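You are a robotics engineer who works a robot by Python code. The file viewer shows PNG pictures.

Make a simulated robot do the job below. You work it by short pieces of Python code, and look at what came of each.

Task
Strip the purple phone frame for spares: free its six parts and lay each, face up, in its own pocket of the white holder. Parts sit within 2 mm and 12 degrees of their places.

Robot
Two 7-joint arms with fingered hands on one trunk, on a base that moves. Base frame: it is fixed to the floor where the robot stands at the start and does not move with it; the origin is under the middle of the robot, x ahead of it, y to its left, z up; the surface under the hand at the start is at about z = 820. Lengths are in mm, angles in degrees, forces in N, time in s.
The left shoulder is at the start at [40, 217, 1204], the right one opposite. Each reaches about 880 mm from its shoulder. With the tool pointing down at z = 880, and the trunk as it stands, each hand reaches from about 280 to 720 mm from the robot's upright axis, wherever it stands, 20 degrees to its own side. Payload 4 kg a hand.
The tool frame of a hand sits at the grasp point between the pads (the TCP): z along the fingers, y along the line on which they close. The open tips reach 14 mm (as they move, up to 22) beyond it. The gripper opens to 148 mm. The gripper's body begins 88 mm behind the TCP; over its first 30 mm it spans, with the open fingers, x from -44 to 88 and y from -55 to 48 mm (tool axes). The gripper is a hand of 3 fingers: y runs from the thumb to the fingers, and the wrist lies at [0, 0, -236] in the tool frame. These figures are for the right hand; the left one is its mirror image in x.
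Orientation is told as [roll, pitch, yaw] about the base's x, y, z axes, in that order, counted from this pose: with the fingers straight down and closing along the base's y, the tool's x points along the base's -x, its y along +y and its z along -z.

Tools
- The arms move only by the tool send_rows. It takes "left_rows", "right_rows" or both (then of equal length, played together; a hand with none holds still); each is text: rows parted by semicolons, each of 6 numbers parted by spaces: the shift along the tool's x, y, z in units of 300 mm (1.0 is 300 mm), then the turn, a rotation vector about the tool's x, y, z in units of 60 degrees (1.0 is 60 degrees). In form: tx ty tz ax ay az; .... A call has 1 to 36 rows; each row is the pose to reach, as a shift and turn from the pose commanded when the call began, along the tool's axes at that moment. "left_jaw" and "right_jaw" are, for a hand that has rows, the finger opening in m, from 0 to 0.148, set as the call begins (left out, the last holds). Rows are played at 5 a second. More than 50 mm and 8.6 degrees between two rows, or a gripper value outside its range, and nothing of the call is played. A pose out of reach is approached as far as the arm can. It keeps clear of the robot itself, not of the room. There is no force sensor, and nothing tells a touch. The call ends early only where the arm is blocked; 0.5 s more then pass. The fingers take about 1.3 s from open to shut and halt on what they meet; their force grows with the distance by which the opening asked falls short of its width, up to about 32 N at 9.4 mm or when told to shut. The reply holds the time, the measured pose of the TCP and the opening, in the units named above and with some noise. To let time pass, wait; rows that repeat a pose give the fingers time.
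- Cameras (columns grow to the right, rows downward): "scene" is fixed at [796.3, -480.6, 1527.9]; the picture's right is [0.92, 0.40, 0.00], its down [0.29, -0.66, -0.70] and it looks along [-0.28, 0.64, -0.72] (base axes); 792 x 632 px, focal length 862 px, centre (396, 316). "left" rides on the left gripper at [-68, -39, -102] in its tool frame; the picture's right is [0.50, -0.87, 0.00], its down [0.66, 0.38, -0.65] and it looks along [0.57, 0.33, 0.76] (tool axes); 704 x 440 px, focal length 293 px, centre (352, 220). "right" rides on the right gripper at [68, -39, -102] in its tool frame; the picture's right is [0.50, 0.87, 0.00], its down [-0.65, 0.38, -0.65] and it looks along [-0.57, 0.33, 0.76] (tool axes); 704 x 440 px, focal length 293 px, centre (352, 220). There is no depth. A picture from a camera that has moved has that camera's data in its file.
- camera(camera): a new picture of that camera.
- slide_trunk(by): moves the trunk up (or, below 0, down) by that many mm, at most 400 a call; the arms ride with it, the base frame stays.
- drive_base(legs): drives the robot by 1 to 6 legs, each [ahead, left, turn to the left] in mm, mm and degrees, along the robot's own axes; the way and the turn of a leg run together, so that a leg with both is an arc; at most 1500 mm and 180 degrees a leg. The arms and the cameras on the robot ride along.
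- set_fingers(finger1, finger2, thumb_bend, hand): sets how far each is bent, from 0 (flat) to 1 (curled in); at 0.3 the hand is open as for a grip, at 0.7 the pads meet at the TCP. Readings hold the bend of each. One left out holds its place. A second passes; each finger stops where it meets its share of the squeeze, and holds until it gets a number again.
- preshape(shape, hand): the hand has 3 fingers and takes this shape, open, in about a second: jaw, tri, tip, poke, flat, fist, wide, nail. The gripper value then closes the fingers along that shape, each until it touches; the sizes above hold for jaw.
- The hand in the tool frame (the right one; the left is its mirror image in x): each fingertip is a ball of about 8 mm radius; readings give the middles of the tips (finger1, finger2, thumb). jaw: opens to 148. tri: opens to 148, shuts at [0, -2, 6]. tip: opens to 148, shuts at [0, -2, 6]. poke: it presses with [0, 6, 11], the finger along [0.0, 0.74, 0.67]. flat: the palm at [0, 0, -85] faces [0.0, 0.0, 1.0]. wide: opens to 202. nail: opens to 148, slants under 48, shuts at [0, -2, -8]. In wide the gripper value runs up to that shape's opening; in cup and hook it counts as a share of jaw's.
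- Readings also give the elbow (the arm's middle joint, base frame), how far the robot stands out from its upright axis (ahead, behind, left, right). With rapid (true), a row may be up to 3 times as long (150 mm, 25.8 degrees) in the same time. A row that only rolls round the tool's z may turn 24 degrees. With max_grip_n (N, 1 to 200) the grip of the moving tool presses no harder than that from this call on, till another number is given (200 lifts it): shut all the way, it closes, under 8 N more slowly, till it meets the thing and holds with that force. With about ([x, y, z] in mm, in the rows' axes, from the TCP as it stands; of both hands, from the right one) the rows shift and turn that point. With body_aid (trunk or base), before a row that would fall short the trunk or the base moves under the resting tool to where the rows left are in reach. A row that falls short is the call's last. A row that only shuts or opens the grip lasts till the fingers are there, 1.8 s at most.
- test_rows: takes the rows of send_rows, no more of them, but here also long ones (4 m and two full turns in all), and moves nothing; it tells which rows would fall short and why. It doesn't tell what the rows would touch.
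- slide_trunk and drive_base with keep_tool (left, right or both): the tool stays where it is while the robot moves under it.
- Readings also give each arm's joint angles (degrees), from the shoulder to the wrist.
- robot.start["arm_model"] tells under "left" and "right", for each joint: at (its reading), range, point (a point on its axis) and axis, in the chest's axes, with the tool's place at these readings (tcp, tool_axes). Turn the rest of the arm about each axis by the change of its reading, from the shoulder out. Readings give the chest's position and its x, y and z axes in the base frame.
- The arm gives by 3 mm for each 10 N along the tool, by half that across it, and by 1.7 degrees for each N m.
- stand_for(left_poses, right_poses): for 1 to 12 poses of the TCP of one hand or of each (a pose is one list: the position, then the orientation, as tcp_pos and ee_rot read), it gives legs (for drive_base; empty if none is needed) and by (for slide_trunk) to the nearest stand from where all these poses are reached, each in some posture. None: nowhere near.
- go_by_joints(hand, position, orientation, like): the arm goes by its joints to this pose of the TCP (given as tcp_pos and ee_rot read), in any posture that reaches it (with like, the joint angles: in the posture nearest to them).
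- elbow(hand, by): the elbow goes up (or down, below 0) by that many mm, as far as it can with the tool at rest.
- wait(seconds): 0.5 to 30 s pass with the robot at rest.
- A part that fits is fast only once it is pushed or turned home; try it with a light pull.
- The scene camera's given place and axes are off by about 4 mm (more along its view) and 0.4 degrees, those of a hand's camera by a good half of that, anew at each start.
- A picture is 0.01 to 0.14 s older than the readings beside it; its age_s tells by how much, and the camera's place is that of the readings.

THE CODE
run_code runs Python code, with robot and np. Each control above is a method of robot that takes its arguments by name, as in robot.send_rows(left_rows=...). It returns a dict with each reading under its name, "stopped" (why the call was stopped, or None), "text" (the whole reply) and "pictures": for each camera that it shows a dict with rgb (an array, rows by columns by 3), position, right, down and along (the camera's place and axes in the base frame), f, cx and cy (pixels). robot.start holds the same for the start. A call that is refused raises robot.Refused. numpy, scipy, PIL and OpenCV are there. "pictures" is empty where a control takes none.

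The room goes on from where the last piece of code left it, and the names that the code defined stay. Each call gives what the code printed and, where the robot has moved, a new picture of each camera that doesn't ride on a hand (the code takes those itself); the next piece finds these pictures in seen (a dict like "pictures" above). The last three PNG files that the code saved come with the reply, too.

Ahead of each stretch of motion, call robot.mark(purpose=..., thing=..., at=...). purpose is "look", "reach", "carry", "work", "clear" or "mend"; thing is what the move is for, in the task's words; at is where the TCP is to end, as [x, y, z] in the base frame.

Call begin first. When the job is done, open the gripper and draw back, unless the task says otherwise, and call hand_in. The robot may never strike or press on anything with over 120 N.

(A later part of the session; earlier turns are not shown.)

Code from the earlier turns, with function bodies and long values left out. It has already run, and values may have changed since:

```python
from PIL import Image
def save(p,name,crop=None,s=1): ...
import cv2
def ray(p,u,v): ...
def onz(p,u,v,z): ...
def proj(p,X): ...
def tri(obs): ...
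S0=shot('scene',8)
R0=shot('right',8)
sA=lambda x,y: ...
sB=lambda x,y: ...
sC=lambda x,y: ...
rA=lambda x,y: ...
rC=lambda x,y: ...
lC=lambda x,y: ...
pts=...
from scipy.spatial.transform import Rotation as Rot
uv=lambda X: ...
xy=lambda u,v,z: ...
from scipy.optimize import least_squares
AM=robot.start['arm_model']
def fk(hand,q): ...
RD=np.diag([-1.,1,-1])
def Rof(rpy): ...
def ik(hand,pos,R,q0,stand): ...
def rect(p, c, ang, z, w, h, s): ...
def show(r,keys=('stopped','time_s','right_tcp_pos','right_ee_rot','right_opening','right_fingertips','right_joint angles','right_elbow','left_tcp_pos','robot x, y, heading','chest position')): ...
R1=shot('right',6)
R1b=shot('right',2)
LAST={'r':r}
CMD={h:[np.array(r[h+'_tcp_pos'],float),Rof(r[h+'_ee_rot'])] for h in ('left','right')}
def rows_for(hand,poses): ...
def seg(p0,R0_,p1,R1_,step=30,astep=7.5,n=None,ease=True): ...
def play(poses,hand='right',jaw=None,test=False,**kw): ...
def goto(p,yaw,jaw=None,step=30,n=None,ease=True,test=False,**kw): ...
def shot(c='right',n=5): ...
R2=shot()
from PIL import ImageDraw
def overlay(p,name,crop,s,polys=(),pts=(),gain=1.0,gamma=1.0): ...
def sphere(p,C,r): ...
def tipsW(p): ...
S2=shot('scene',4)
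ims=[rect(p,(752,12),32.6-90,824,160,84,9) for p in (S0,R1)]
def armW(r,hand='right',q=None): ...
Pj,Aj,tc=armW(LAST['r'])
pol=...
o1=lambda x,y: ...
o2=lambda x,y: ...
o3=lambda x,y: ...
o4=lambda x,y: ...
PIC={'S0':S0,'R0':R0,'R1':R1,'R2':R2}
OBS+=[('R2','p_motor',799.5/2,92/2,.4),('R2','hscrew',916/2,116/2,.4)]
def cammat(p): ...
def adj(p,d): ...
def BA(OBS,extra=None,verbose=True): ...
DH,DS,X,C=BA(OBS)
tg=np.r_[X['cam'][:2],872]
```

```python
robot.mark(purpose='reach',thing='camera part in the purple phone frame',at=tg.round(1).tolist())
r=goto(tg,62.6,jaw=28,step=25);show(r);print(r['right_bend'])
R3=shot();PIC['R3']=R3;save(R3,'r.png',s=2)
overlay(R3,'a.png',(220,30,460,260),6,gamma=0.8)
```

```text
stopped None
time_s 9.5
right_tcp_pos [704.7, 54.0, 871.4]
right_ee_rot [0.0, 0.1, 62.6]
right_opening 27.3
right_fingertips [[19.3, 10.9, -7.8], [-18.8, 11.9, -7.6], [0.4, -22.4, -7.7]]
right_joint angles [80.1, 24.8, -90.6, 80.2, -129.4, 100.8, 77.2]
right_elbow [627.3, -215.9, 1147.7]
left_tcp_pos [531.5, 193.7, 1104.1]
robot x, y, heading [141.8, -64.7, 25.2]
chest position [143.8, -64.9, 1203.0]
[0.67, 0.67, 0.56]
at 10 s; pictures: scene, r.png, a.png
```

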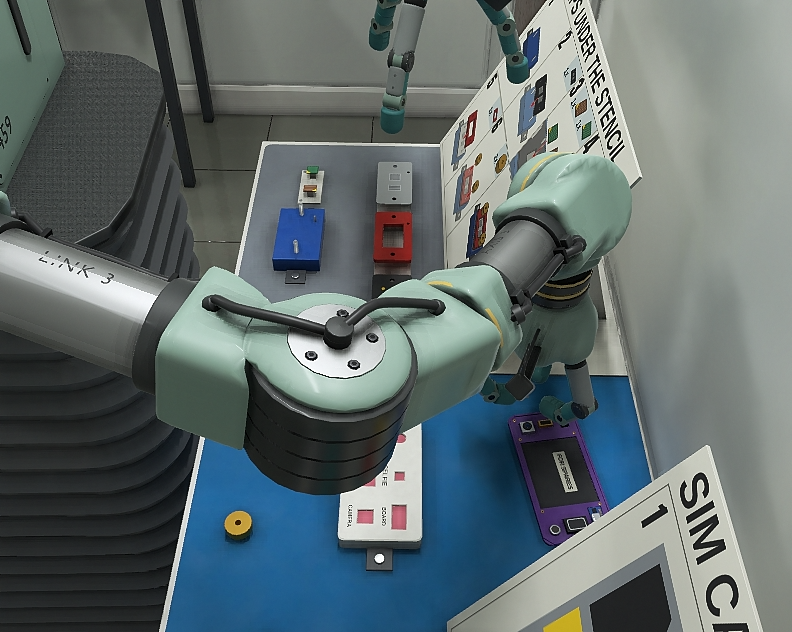

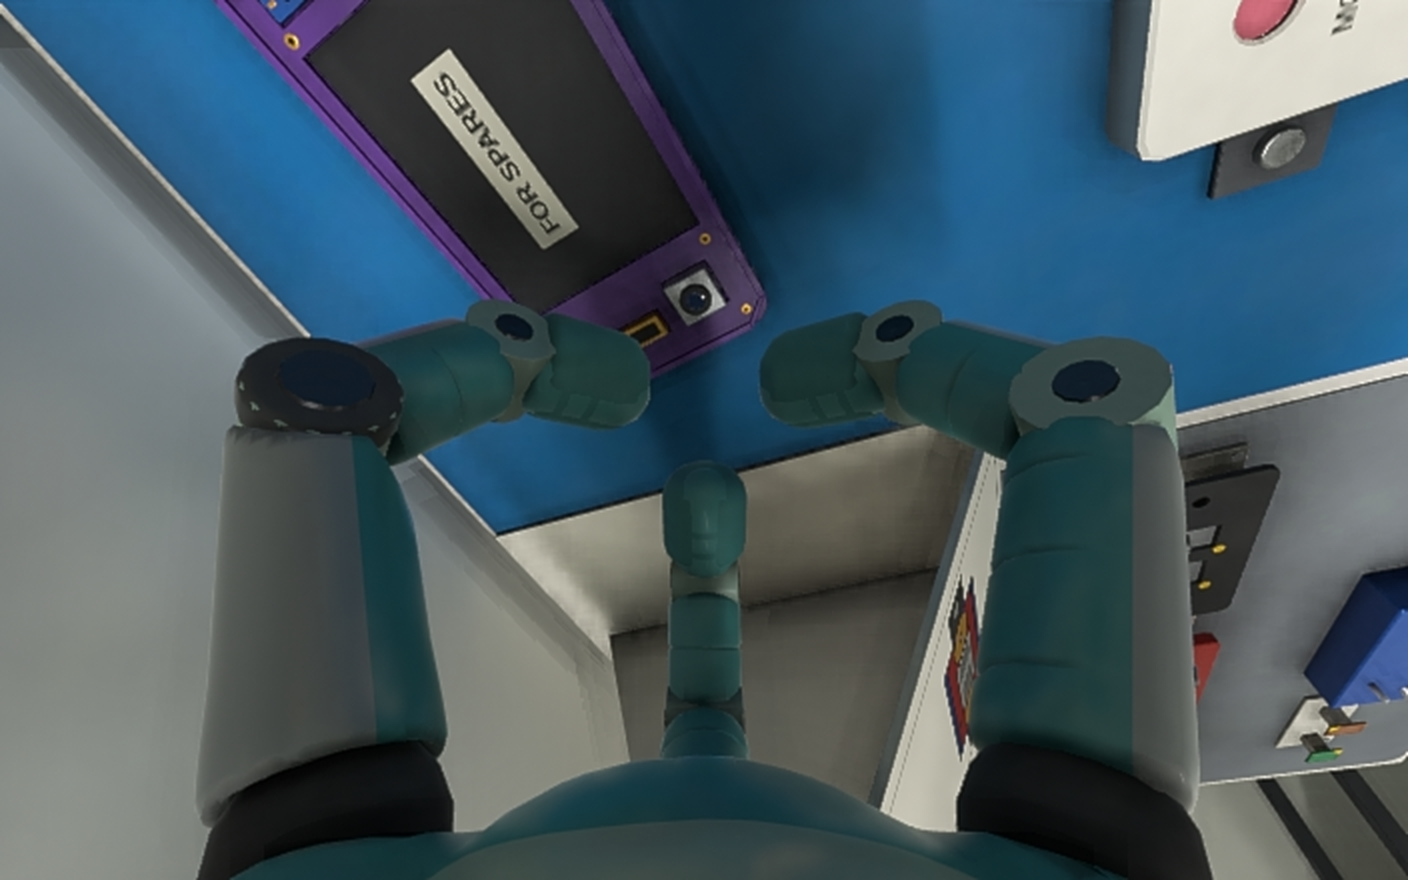

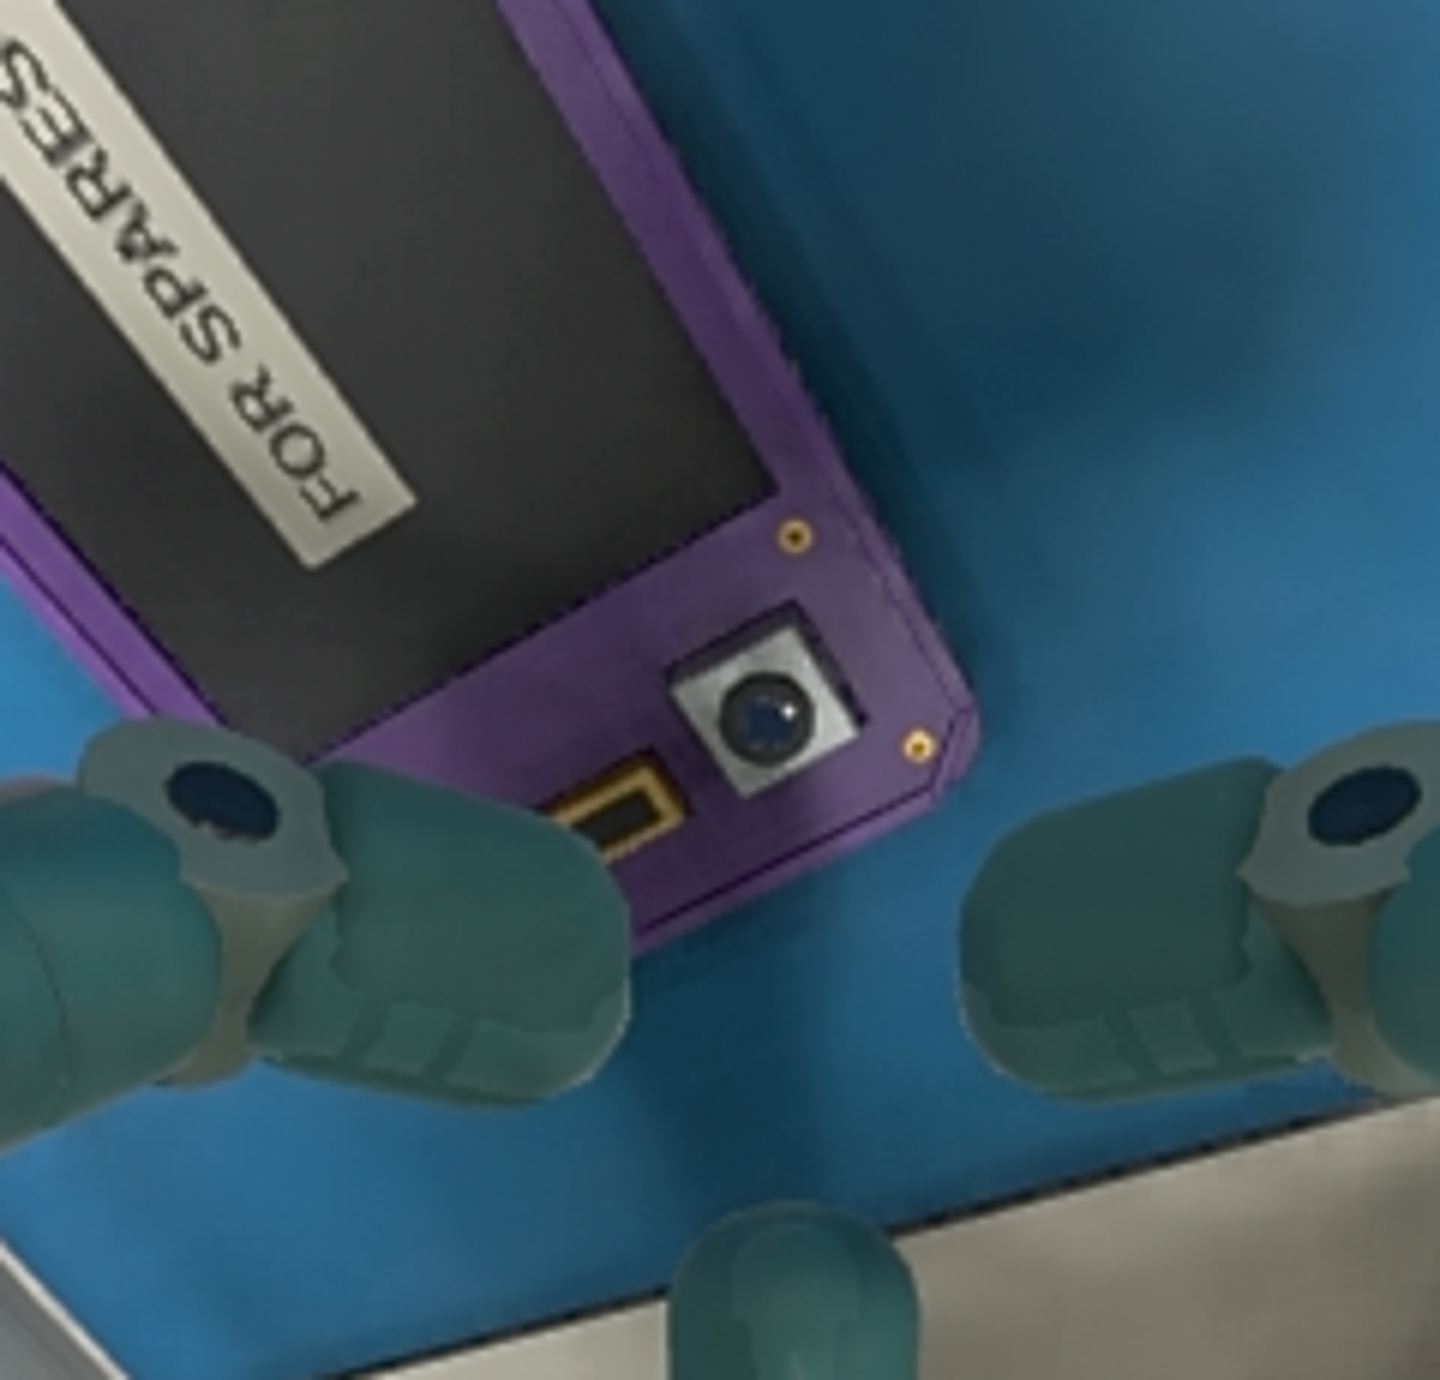

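```python
o5=lambda x,y:(220+x/6,30+y/6)
for k,q in dict(sc3=(795,537),sc1=(920,746),cam=(766,719)).items(): OBS.append(('R3',k,*o5(*q),.2))
OBS+=[('R3','sc6',292/2,41/2,.3),('R3','hscrew',1281/2,148/2,.6)]
DH,DS,X,C=BA(OBS)
print(R3['tcp'],R3['position'],Rof(R3['rot']).T@(R3['position']-R3['tcp']))
def grid(im,s,w,h,stepmm=5):
    im=Image.fromarray(im);d=ImageDraw.Draw(im)
    for x in np.arange(-(w//2//stepmm)*stepmm,w/2,stepmm):
        for y in np.arange(-(h//2//stepmm)*stepmm,h/2,stepmm):
            px,py=(x+w/2)*s,(h/2-y)*s;k=6 if x==0 and y==0 else 2;d.line([px-k,py,px+k,py],fill='lime');d.line([px,py-k,px,py+k],fill='lime')
    return np.array(im)
def gam(a,g=0.7): return ((a/255.)**g*255).astype(np.uint8)
dA=X['sc3']+X['sc4']-X['sc5']-X['sc6'];PA=np.degrees(np.arctan2(dA[1],dA[0]))-90;print('phone yaw',PA)
ims=[grid(gam(rect(C['R3'],X['cam'],PA,z,36,36,20)),20,36,36) for z in (822.2,825.2)]
Image.fromarray(np.hstack(ims)).save('a.png')
overlay(C['R3'] | {},'b.png',(230,140,480,320),6,[(sphere(C['R3'],c,8),'red') for c in tipsW(R3)],[(c,'red') for c in tipsW(R3)]+[(R3['tcp'],'yellow')],gain=1.5,gamma=0.6)
```

```text
dh [-1.71 -0.39 -0.67 -0.2   0.21  0.09] +- [0.98 1.22 1.24 0.1  0.12 0.15]
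ds [ 0.22  0.55  1.71 -0.37  0.07 -0.51]
rms 0.5099553647662572
cam [708.6   52.81 825.27]
ear [723.66  66.09 823.38]
hscrew [570.51   7.75 823.26]
motor [767.96 -46.6  822.58]
p_board [634.95 -99.7  833.3 ]
p_cam [ 606.82 -111.68  833.4 ]
p_ear [572.05 -30.78 833.63]
p_motor [600.31 -18.85 833.62]
p_selfie [617.67 -59.11 833.4 ]
p_spk [589.29 -71.51 833.35]
sc1 [693.64  57.1  821.28]
sc2 [740.82  88.01 820.88]
sc3 [706.66  37.13 821.07]
sc4 [753.47  67.17 821.26]
sc5 [751.58 -32.19 820.98]
sc6 [798.25  -2.47 821.28]
spk [784.59 -33.71 823.92]
[704.7  54.  871.4] [708.6 -24.2 973.7] [  67.8  -39.5 -102.2]
phone yaw 32.84269670810441
at 10 s; pictures: a.png, b.png
```

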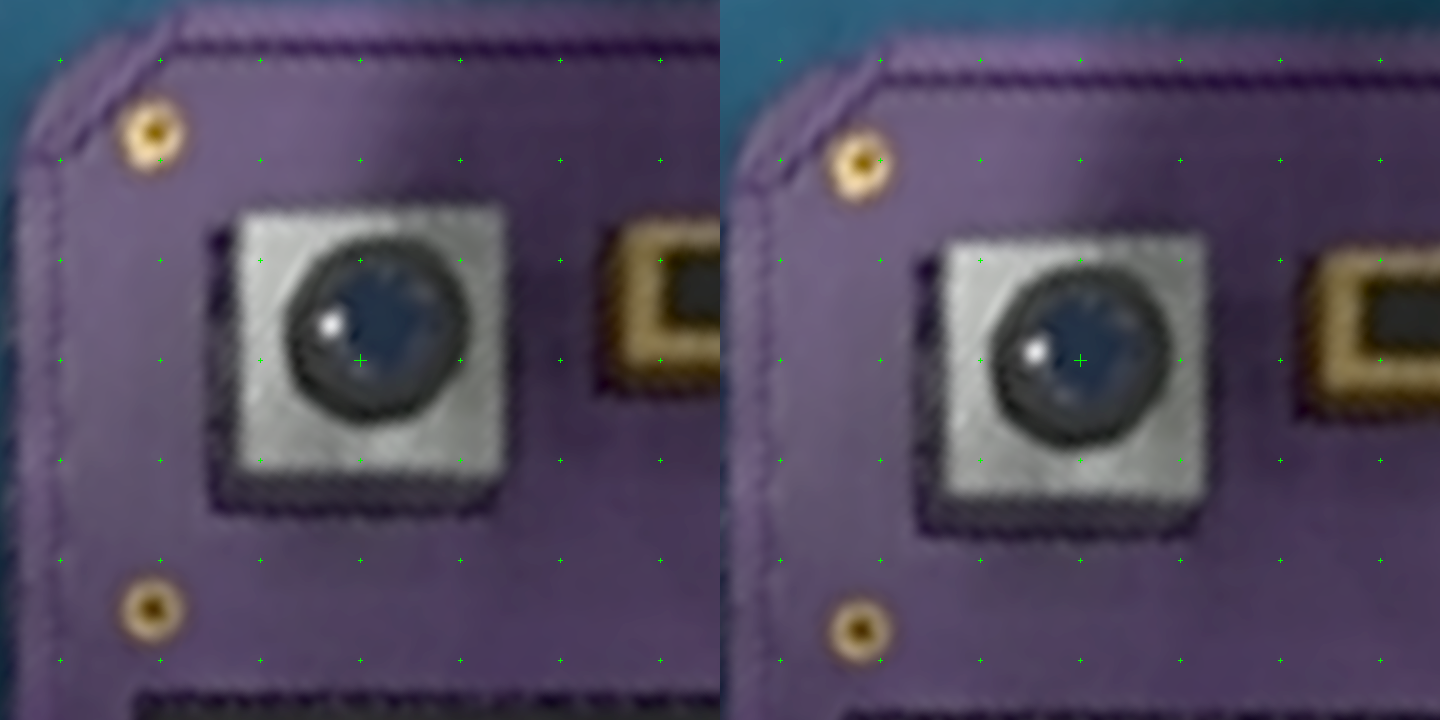

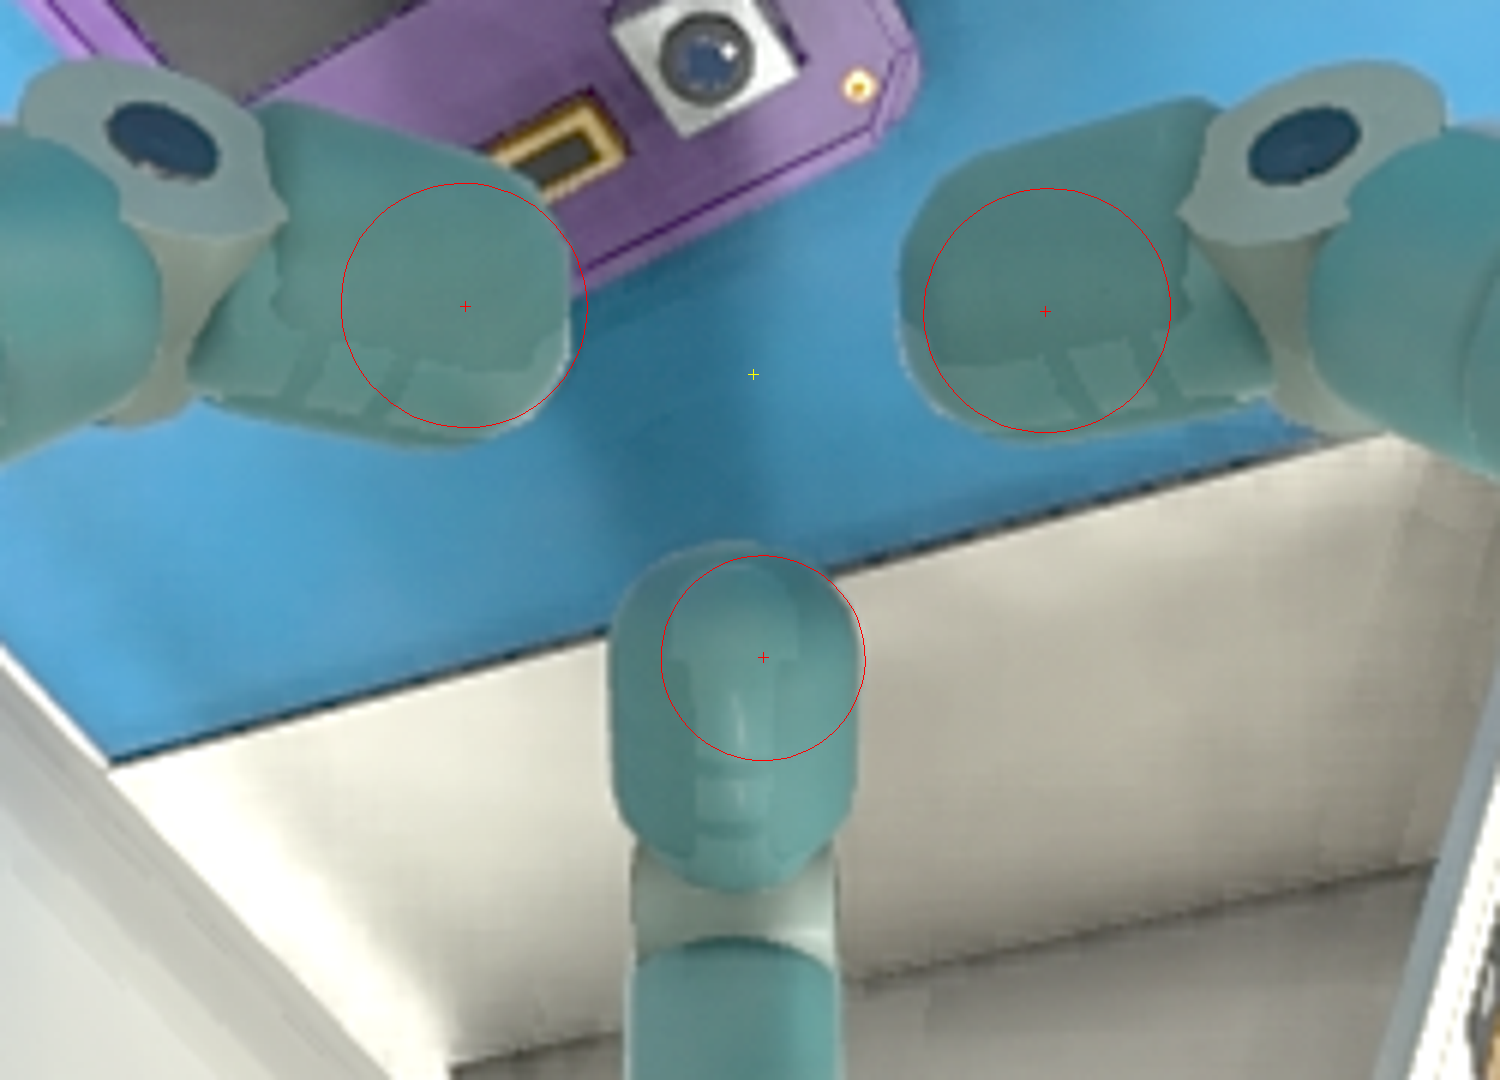

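```python
# nominal mount in tool frame
def mount_of(p):
    Rt=Rof(p['rot']);return Rt.T@(p['position']-p['tcp']),Rt.T@cammat(p)
for k in ('R2','R3'):
    with np.printoptions(precision=4): print(*mount_of(PIC[k]))
for k in ('R0','R1'):
    pass
print(robot.start['pictures']['right']['position'],R0['position'])
c30,s30=np.cos(np.radians(30)),.5
MP=np.mean([mount_of(PIC[k])[0] for k in ('R2','R3')],0);MM=np.mean([mount_of(PIC[k])[1] for k in ('R2','R3')],0)
TOOLCAM=dict(position=MP,right=MM[:,0],down=MM[:,1],along=MM[:,2],f=292.8,cx=352,cy=220)
print(proj(TOOLCAM,[0,0,-8]),proj(TOOLCAM,[0,0,0]))
# mirror match around the tips
for p in (R3,R1):
    g=p['rgb'].astype(np.float32)
    for (y0,y1,half) in ([(235,285,24),(295,345,22)] if p is R3 else [(290,320,20),(330,375,24)]):
        best=[]
        for c in np.arange(349,356,.1):
            xs=np.arange(0,half,.5);ys=np.arange(y0,y1)
            A=cv2.remap(g,np.tile(c+xs-.5,(len(ys),1)).astype(np.float32),np.tile(ys[:,None],(1,len(xs))).astype(np.float32),1)
            B=cv2.remap(g,np.tile(c-xs-.5,(len(ys),1)).astype(np.float32),np.tile(ys[:,None],(1,len(xs))).astype(np.float32),1)
            fa=(A[...,1]-A[...,0])/(A.sum(-1)+1);fb=(B[...,1]-B[...,0])/(B.sum(-1)+1)
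            best.append((np.abs(fa-fb).mean(),c))
        print(y0,round(min(best)[1],2))
```

```text
[  66.9195  -38.1416 -102.4338] [[ 0.5024 -0.6525 -0.5673]
 [ 0.8646  0.3794  0.3293]
 [ 0.0004 -0.656   0.7548]]
[  67.8108  -39.4501 -102.1818] [[ 0.5012 -0.6537 -0.567 ]
 [ 0.8653  0.3797  0.3269]
 [ 0.0017 -0.6546  0.756 ]]
[ 359.5 -187.4 1171.4] [ 359.5 -187.4 1171.4]
[351.6 212.6] [351.7 201. ]
235 352.4
295 352.6
290 351.8
330 351.9
at 10 s; pictures: none, as the robot has not moved
```

```python
print(robot.camera(camera='right').keys())
R0['tcp']=np.array(robot.start['right_tcp_pos']);R0['rot']=np.array(robot.start['right_ee_rot'])
R1['tcp']=np.array([588.4,-21.3,1069.7]);R1['rot']=np.array([0,0,25.3])
with np.printoptions(precision=2):
    for k,p in (('R0',R0),('R1',R1),('R1b',R1b),('R2',R2),('R3',R3)):
        p_=dict(p)
        if k=='R1b': p_['tcp']=np.array([588.8,-21.0,1069.4]);p_['rot']=np.array([0,0,25.3])
        m=mount_of(p_);print(k,m[0],Rot.from_matrix(MM.T@m[1]).as_rotvec(degrees=True),p['position'])
el=np.arcsin(0.7565)
al=np.array([-np.cos(el)*c30,np.cos(el)*.5,np.sin(el)]);ri=np.array([.5,c30,0]);dn=np.cross(al,ri)
MM0=np.array([ri,dn,al]).T;MP0=np.array([67.9,-39.2,-102.0])
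TOOLCAM=dict(position=MP0,right=ri,down=dn,along=al,f=292.8,cx=352,cy=220)
def sym(X,dh):
    c=adj(TOOLCAM,dh)
    return [(proj(c,[-15*c30,7.5,-8])[0]-352.4)/.3]
DH,DS,X,C=BA(OBS,sym)
keep={k:PIC[k] for k in PIC}
for k in ('R0','R1','R2','R3'):
    p=dict(PIC[k]);Rt=Rof(p['rot']);p['position']=p['tcp']+Rt@MP0;p['right'],p['down'],p['along']=(Rt@MM0).T;PIC[k]=p
_=BA(OBS,sym)
PIC.update(keep)
```

```text
dict_keys(['stopped', 'text', 'taken', 'pictures'])
R0 [  67.    -39.82 -102.77] [ 0.17 -0.02  0.08] [ 359.5 -187.4 1171.4]
R1 [  67.37  -38.17 -101.3 ] [ 0.12 -0.01  0.17] [ 543.8  -84.6 1171. ]
R1b [  67.37  -38.17 -101.3 ] [ 0.15 -0.    0.18] [ 544.2  -84.3 1170.7]
R2 [  66.92  -38.14 -102.43] [-0.05  0.06 -0.01] [ 606.7  -62.1 1028.3]
R3 [  67.81  -39.45 -102.18] [ 0.05 -0.06  0.01] [708.6 -24.2 973.7]
dh [-0.56 -0.17 -0.55 -0.13  0.16  0.11] +- [0.29 1.19 1.23 0.08 0.11 0.15]
ds [ 0.32 -0.13  2.82 -0.38  0.02 -0.43]
rms 0.5249983917667861
cam [707.59  52.87 825.4 ]
ear [722.67  66.15 823.49]
hscrew [569.66   8.   823.51]
motor [766.87 -46.42 822.7 ]
p_board [633.95 -99.36 833.55]
p_cam [ 605.85 -111.29  833.69]
p_ear [571.15 -30.47 833.92]
p_motor [599.4  -18.55 833.84]
p_selfie [616.71 -58.8  833.64]
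p_spk [588.35 -71.16 833.63]
sc1 [692.65  57.17 821.42]
sc2 [739.81  88.02 820.93]
sc3 [705.64  37.2  821.24]
sc4 [752.43  67.2  821.32]
sc5 [750.5  -32.01 821.1 ]
sc6 [797.14  -2.44 821.44]
spk [783.48 -33.56 824.02]
dh [-0.42 -0.44 -0.64 -0.09  0.14  0.38] +- [0.3  1.2  1.23 0.08 0.11 0.18]
ds [-1.55  0.81  1.38 -0.32  0.11 -0.11]
rms 0.5177986130854952
cam [707.02  51.86 824.82]
ear [722.18  65.04 822.84]
hscrew [568.68   7.58 823.27]
motor [765.84 -48.   821.86]
p_board [ 632.53 -100.38  833.31]
p_cam [ 604.25 -111.95  833.18]
p_ear [569.98 -31.17 833.94]
p_motor [598.37 -19.3  833.68]
p_selfie [615.46 -59.7  833.45]
p_spk [587.01 -71.97 833.59]
sc1 [692.09  56.17 820.91]
sc2 [739.46  86.76 820.26]
sc3 [704.98  36.23 820.6 ]
sc4 [752.    65.86 820.59]
sc5 [749.52 -33.49 820.34]
sc6 [796.44  -3.85 820.35]
spk [782.56 -35.2  823.12]
at 10 s; pictures: none, as the robot has not moved
```

```python
DH=np.array([-0.5,-0.3,-0.6,-0.11,0.15,0.2])
TC=adj(TOOLCAM,DH)
def fuse(p):
    # best guess of the tool pose from both readings, and the calibrated camera there
    Rc=cammat(p)@MM0.T;u_,_,vt=np.linalg.svd(Rc);Rc=u_@vt
    R=Rot.from_matrix([Rc,Rof(p['rot'])]).mean().as_matrix()
    t=0.5*(p['tcp']+p['position']-Rc@MP0)
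    q=dict(p);q['T']=t;q['R']=R;q['position']=t+R@TC['position'];q['right'],q['down'],q['along']=(R@cammat(TC)).T
    return q
def look(n=5): return fuse(shot('right',n))
F3=fuse(R3);print(F3['T'],onz(F3,*o5(766,719),825.2))
def rel(d,yaw=None,**kw):
    p=CMD['right'][0]+np.array(d,float)
    R=CMD['right'][1] if yaw is None else Rof([0,0,yaw])
    return play(seg(*CMD['right'],p,R,kw.pop('step',20),n=kw.pop('n',None),ease=kw.pop('ease',True)),**kw)
tgt=np.r_[onz(F3,*o5(766,719),825.2)[:2],831]
robot.mark(purpose='reach',thing='camera part in the purple phone frame',at=tgt.round(1).tolist())
r=rel(tgt-F3['T'],jaw=24.8,step=14);show(r);print(r['right_bend'])
F4=look();print(F4['T'])
def tipsF(p): return p['T']+p['tips']@p['R'].T
overlay(F4,'a.png',(250,120,460,280),7,[(sphere(F4,c,8),'red') for c in tipsF(F4)],[(np.r_[F4['T'][:2],825.2],'yellow')],gain=1.3,gamma=0.7)
```

```text
[704.9  54.  871.5] [707.3  52.3 825.2]
stopped None
time_s 10.9
right_tcp_pos [705.7, 52.4, 832.9]
right_ee_rot [0.0, 0.1, 62.6]
right_opening 24.4
right_fingertips [[17.1, 9.8, -7.7], [-16.4, 9.7, -8.1], [-0.2, -20.4, -7.2]]
right_joint angles [76.2, 24.1, -90.9, 77.3, -130.7, 96.9, 77.4]
right_elbow [622.4, -213.0, 1122.1]
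left_tcp_pos [530.8, 195.6, 1104.2]
robot x, y, heading [141.8, -64.7, 25.2]
chest position [143.7, -64.9, 1203.0]
[0.69, 0.69, 0.57]
[706.3  52.5 832.6]
at 11 s; pictures: scene, a.png
```

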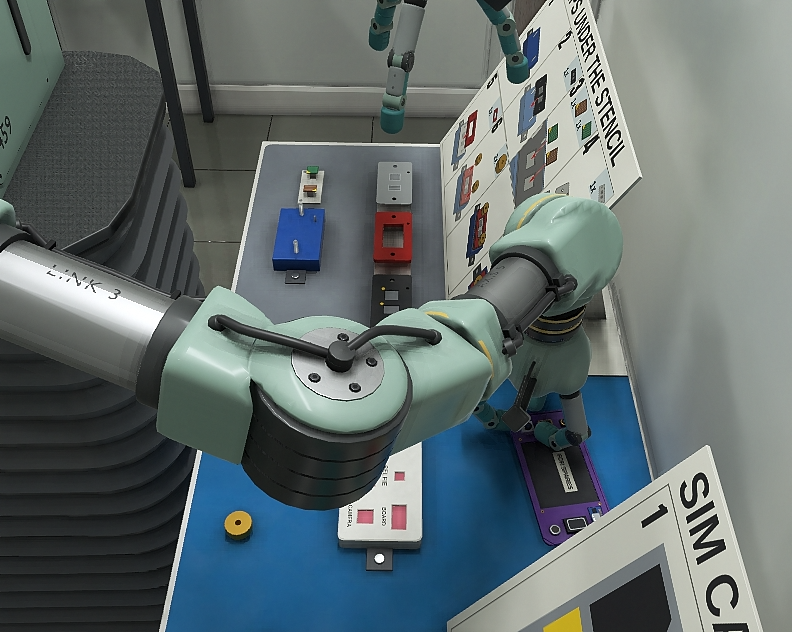

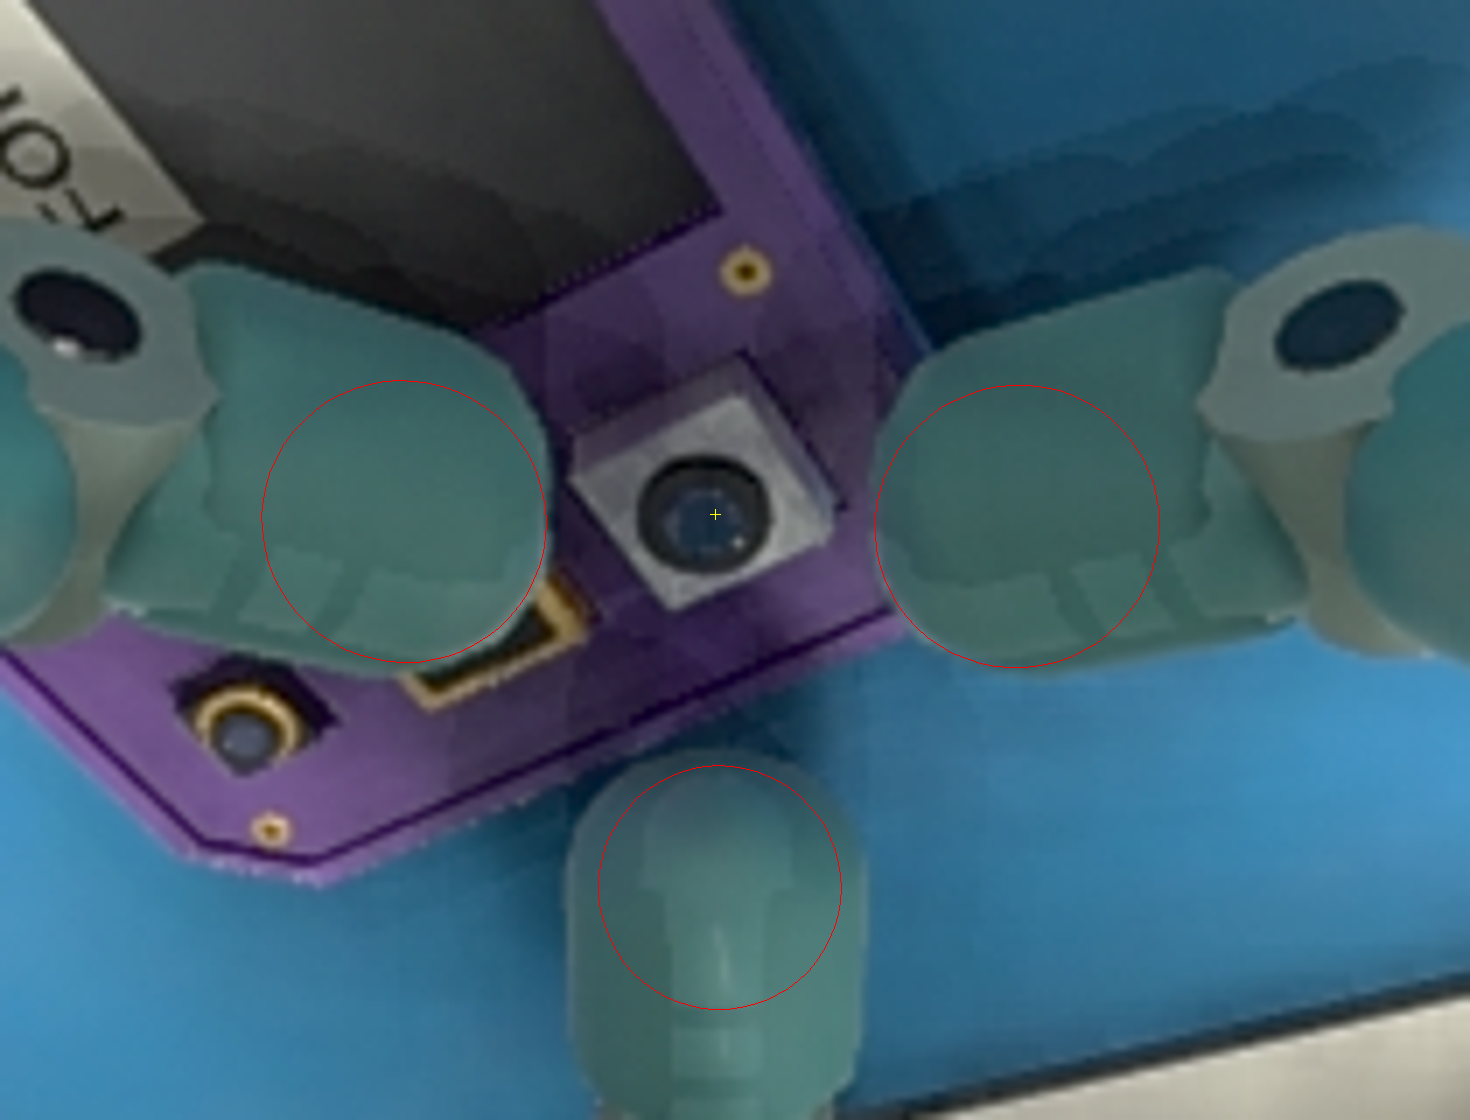

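```python
PIC['R4']=shot();o6=lambda x,y:(250+x/7,120+y/7)
for k,q in dict(sc3=(746,271),sc2=(271,830),cam=(704,518)).items(): OBS.append(('R4',k,*o6(*q),.2))
overlay(F4,'a.png',(0,0,704,440),2,gamma=.8)
overlay(F4,'b.png',(150,0,330,170),8,gamma=.8)
overlay(F3,'c.png',(130,0,310,170),8,gamma=.8)
```

```text
at 11 s; pictures: a.png, b.png, c.png
```

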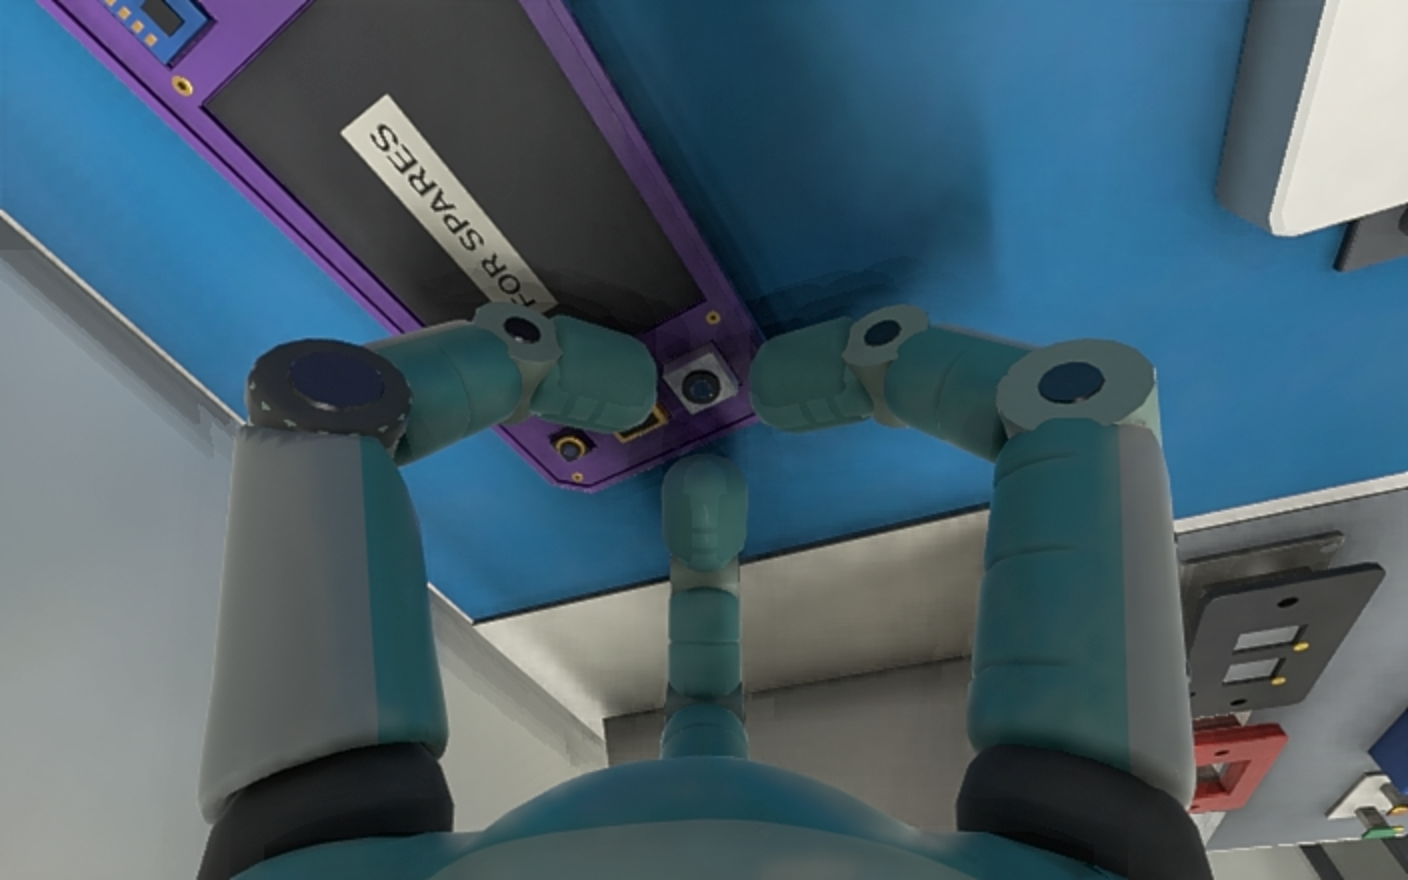

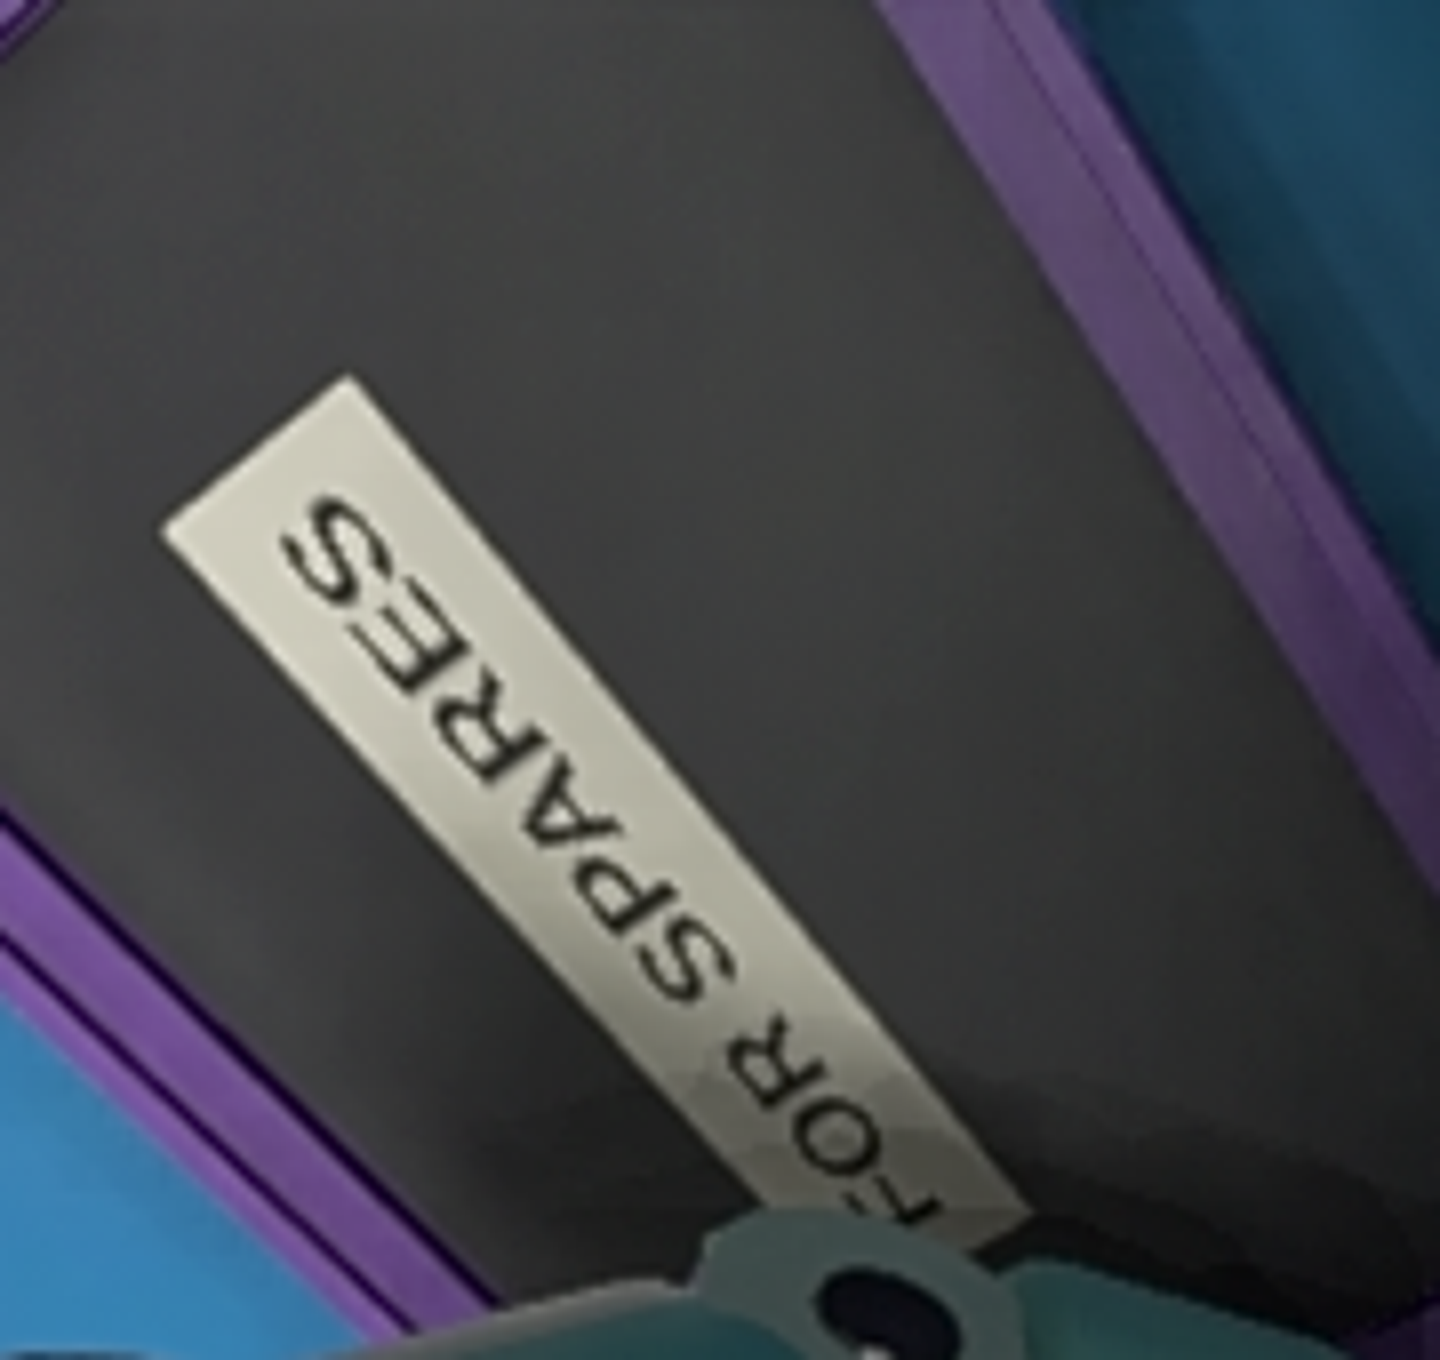

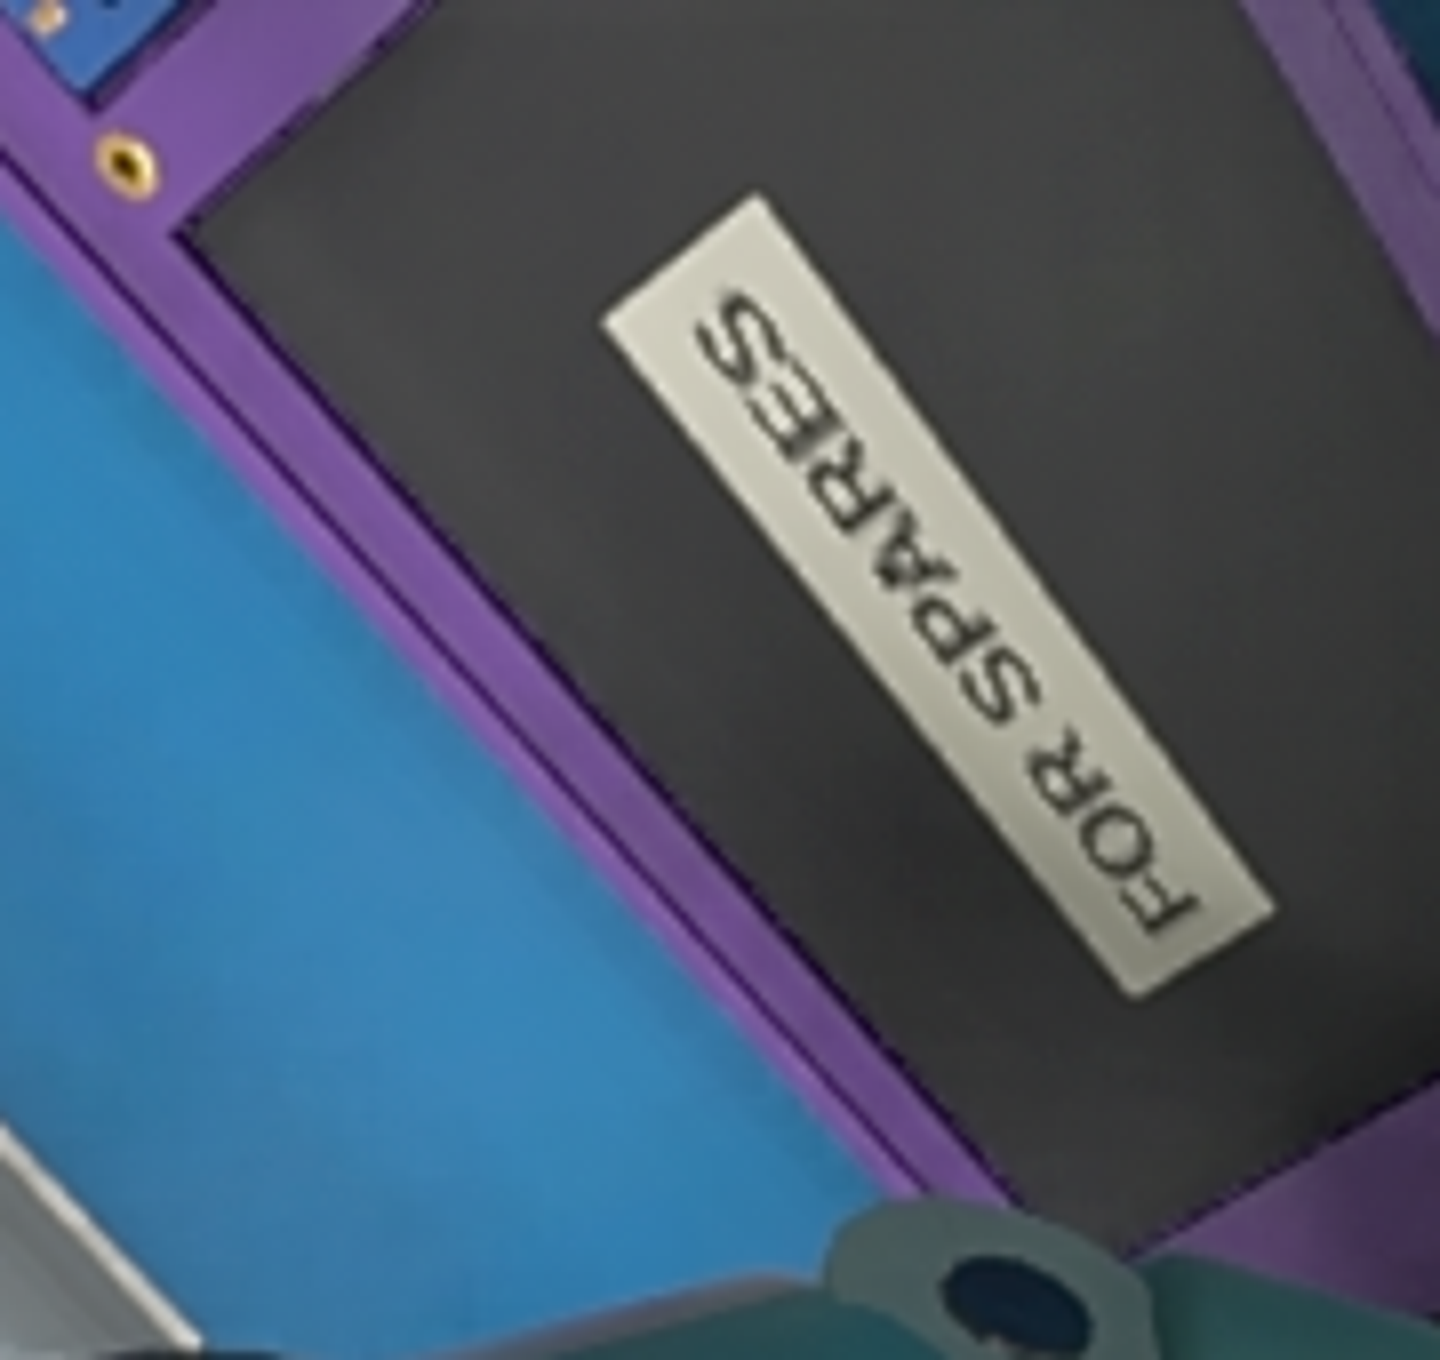

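```python
def goldc(p,u,v,rad):
    # centroid of a brass ring near (u,v)
    for it in range(4):
        x0,y0=int(u-rad-2),int(v-rad-2);a=p['rgb'][max(y0,0):int(v+rad+3),max(x0,0):int(u+rad+3)].astype(float)
        yy,xx=np.mgrid[:a.shape[0],:a.shape[1]];xx=xx+max(x0,0)+.5;yy=yy+max(y0,0)+.5
        w=(a[...,1]-a[...,2])/(a.sum(-1)+20);m=np.hypot(xx-u,yy-v)<rad
        w=np.clip(w-np.median(w[~m])-0.04,0,0.1)*m
        if w.sum()==0: return None
        u,v=(w*xx).sum()/w.sum(),(w*yy).sum()/w.sum()
    return u,v
print(goldc(F4,91,43,8),goldc(F4,*o6(746,271),6),o6(746,271),goldc(F4,*o6(271,830),5),o6(271,830),goldc(F3,146,20.5,6))
OBS.append(('R4','sc6',*goldc(F4,91,43,8),.2))
for k,q in dict(l1=(349,373),l2=(160,530),l3=(1034,1210)).items(): OBS.append(('R4',k,150+q[0]/8,q[1]/8,.25))
for k,q in dict(l1=(757,191),l2=(599,321),l3=(1277,909)).items(): OBS.append(('R3',k,130+q[0]/8,q[1]/8,.25))
for k in ('R0','R1','R2','R3','R4'):
    p=PIC[k];Rc=cammat(p)@MM0.T;u_,_,vt=np.linalg.svd(Rc);Rc=u_@vt
    R=Rot.from_matrix([Rc,Rof(p['rot'])]).mean().as_matrix();t=0.5*(p['tcp']+p['position']-Rc@MP0)
    q=dict(p);q['position']=t+R@MP0;q['right'],q['down'],q['along']=(R@MM0).T;PIC[k]=q
def BA(OBS,extra=None,verbose=True,sp=.55,sr=.08):
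    names=sorted({o[1] for o in OBS});pn=sorted({o[0] for o in OBS if o[0][0]=='R'})
    X0=[]
    for k in names:
        ob=[(PIC[o[0]],o[2],o[3]) for o in OBS if o[1]==k]
        X0.append(tri(ob)[0] if len(ob)>1 else onz(*ob[0],825))
    def unpack(x):
        dh,ds=x[:6],x[6:12];dp=x[12:12+6*len(pn)].reshape(-1,6);X=x[12+6*len(pn):].reshape(-1,3)
        C={'S0':adj(S0,ds)}
        for i,k in enumerate(pn): C[k]=adj(PIC[k],dh+dp[i])
        return dh,ds,dp,dict(zip(names,X)),C
    def f(x):
        dh,ds,dp,X,C=unpack(x)
        res=[(proj(C[o[0]],X[o[1]])-o[2:4])/o[4] for o in OBS]
        res+=[dh[:3]/1.3,dh[3:]/.2,ds[:3]/4,ds[3:]/.4,(dp[:,:3]/sp).ravel(),(dp[:,3:]/sr).ravel()]
        if extra: res.append(np.array(extra(X,dh)))
        return np.concatenate(res)
    s=least_squares(f,np.r_[np.zeros(12+6*len(pn)),np.ravel(X0)],loss='soft_l1',f_scale=2)
    dh,ds,dp,X,C=unpack(s.x)
    if verbose:
        cov=np.linalg.inv(s.jac.T@s.jac)
        with np.printoptions(precision=2):
            print('dh',dh,'+-',np.sqrt(np.diag(cov))[:6]);print('ds',ds);print('rms',np.sqrt(np.mean(s.fun**2)))
            for k in names: print(k,X[k])
            for i,k in enumerate(pn): print(k,dp[i])
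    return dh,ds,X,C
def cons(X,dh):
    o=sym(X,dh);s=[X['sc%d'%i] for i in range(1,7)]
    o+=[(s[i][2]-s[0][2])/.05 for i in range(1,6)]
    w=s[3]-s[2];o+=list((s[1]-s[0]-w)[:2]/.05)+list((s[5]-s[4]-w)[:2]/.05)
    o+=[(s[0]-s[2])@w/55/.05,(s[4]-s[2])@w/55/.05]
    o+=[(X['l1'][2]-X['l2'][2])/.05,(X['l1'][2]-X['l3'][2])/.05]
    pk=[X[k] for k in ('p_ear','p_spk','p_cam','p_motor','p_selfie','p_board')]
    o+=[(q[2]-pk[0][2])/.15 for q in pk[1:]]
    return o
DH,DS,X,C=BA(OBS,cons);TC=adj(TOOLCAM,DH)
def toolpose(c):
    R=cammat(c)@cammat(TC).T;return c['position']-R@TC['position'],R
def rpy(R): return Rot.from_matrix(R@RD).as_euler('xyz',degrees=True)
with np.printoptions(precision=2):
    for k in ('R2','R3','R4'): t,R=toolpose(C[k]);print(k,t,rpy(R))
    print(CMD['right'][0])
```

```text
(np.float64(91.24885222188722), np.float64(42.855203947610455)) (np.float64(356.67913300547076), np.float64(158.95059963387416)) (356.57142857142856, 158.71428571428572) (np.float64(288.8454536218365), np.float64(238.7341012483797)) (288.7142857142857, 238.57142857142856) (np.float64(145.88109815150105), np.float64(20.649112102293127))
dh [-0.47 -0.18 -0.47 -0.11  0.14  0.16] +- [0.32 1.11 1.13 0.09 0.12 0.16]
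ds [-1.14  0.06  3.3  -0.38  0.1  -0.36]
rms 0.43924339637696685
cam [707.31  52.32 825.86]
ear [722.38  65.62 823.54]
hscrew [569.35   7.84 823.37]
l1 [764.22  -2.64 818.2 ]
l2 [774.68   4.06 818.2 ]
l3 [739.15  36.35 818.2 ]
motor [766.31 -47.08 822.81]
p_board [633.45 -99.74 833.82]
p_cam [ 605.34 -111.57  833.83]
p_ear [570.78 -30.69 833.83]
p_motor [599.06 -18.87 833.84]
p_selfie [616.29 -59.16 833.83]
p_spk [587.92 -71.48 833.83]
sc1 [692.49  56.89 821.27]
sc2 [739.36  86.89 821.27]
sc3 [705.36  36.78 821.28]
sc4 [752.23  66.77 821.27]
sc5 [749.89 -32.78 821.28]
sc6 [796.75  -2.8  821.27]
spk [782.94 -34.25 824.12]
R0 [-0.14  0.03 -0.09 -0.01 -0.01 -0.  ]
R1 [ 0.27  0.23  0.19 -0.02  0.03  0.04]
R2 [ 0.02 -0.24 -0.17  0.03  0.    0.02]
R3 [-0.07  0.1  -0.02 -0.01  0.01 -0.02]
R4 [-0.13 -0.16  0.   -0.   -0.01 -0.02]
R2 [645.25   4.89 925.95] [ 0.13  0.16 29.97]
R3 [704.91  54.1  871.61] [-0.03  0.05 62.66]
R4 [706.5   52.44 832.53] [ 0.01  0.03 62.68]
[709.27  52.3  831.48]
at 11 s; pictures: none, as the robot has not moved
```

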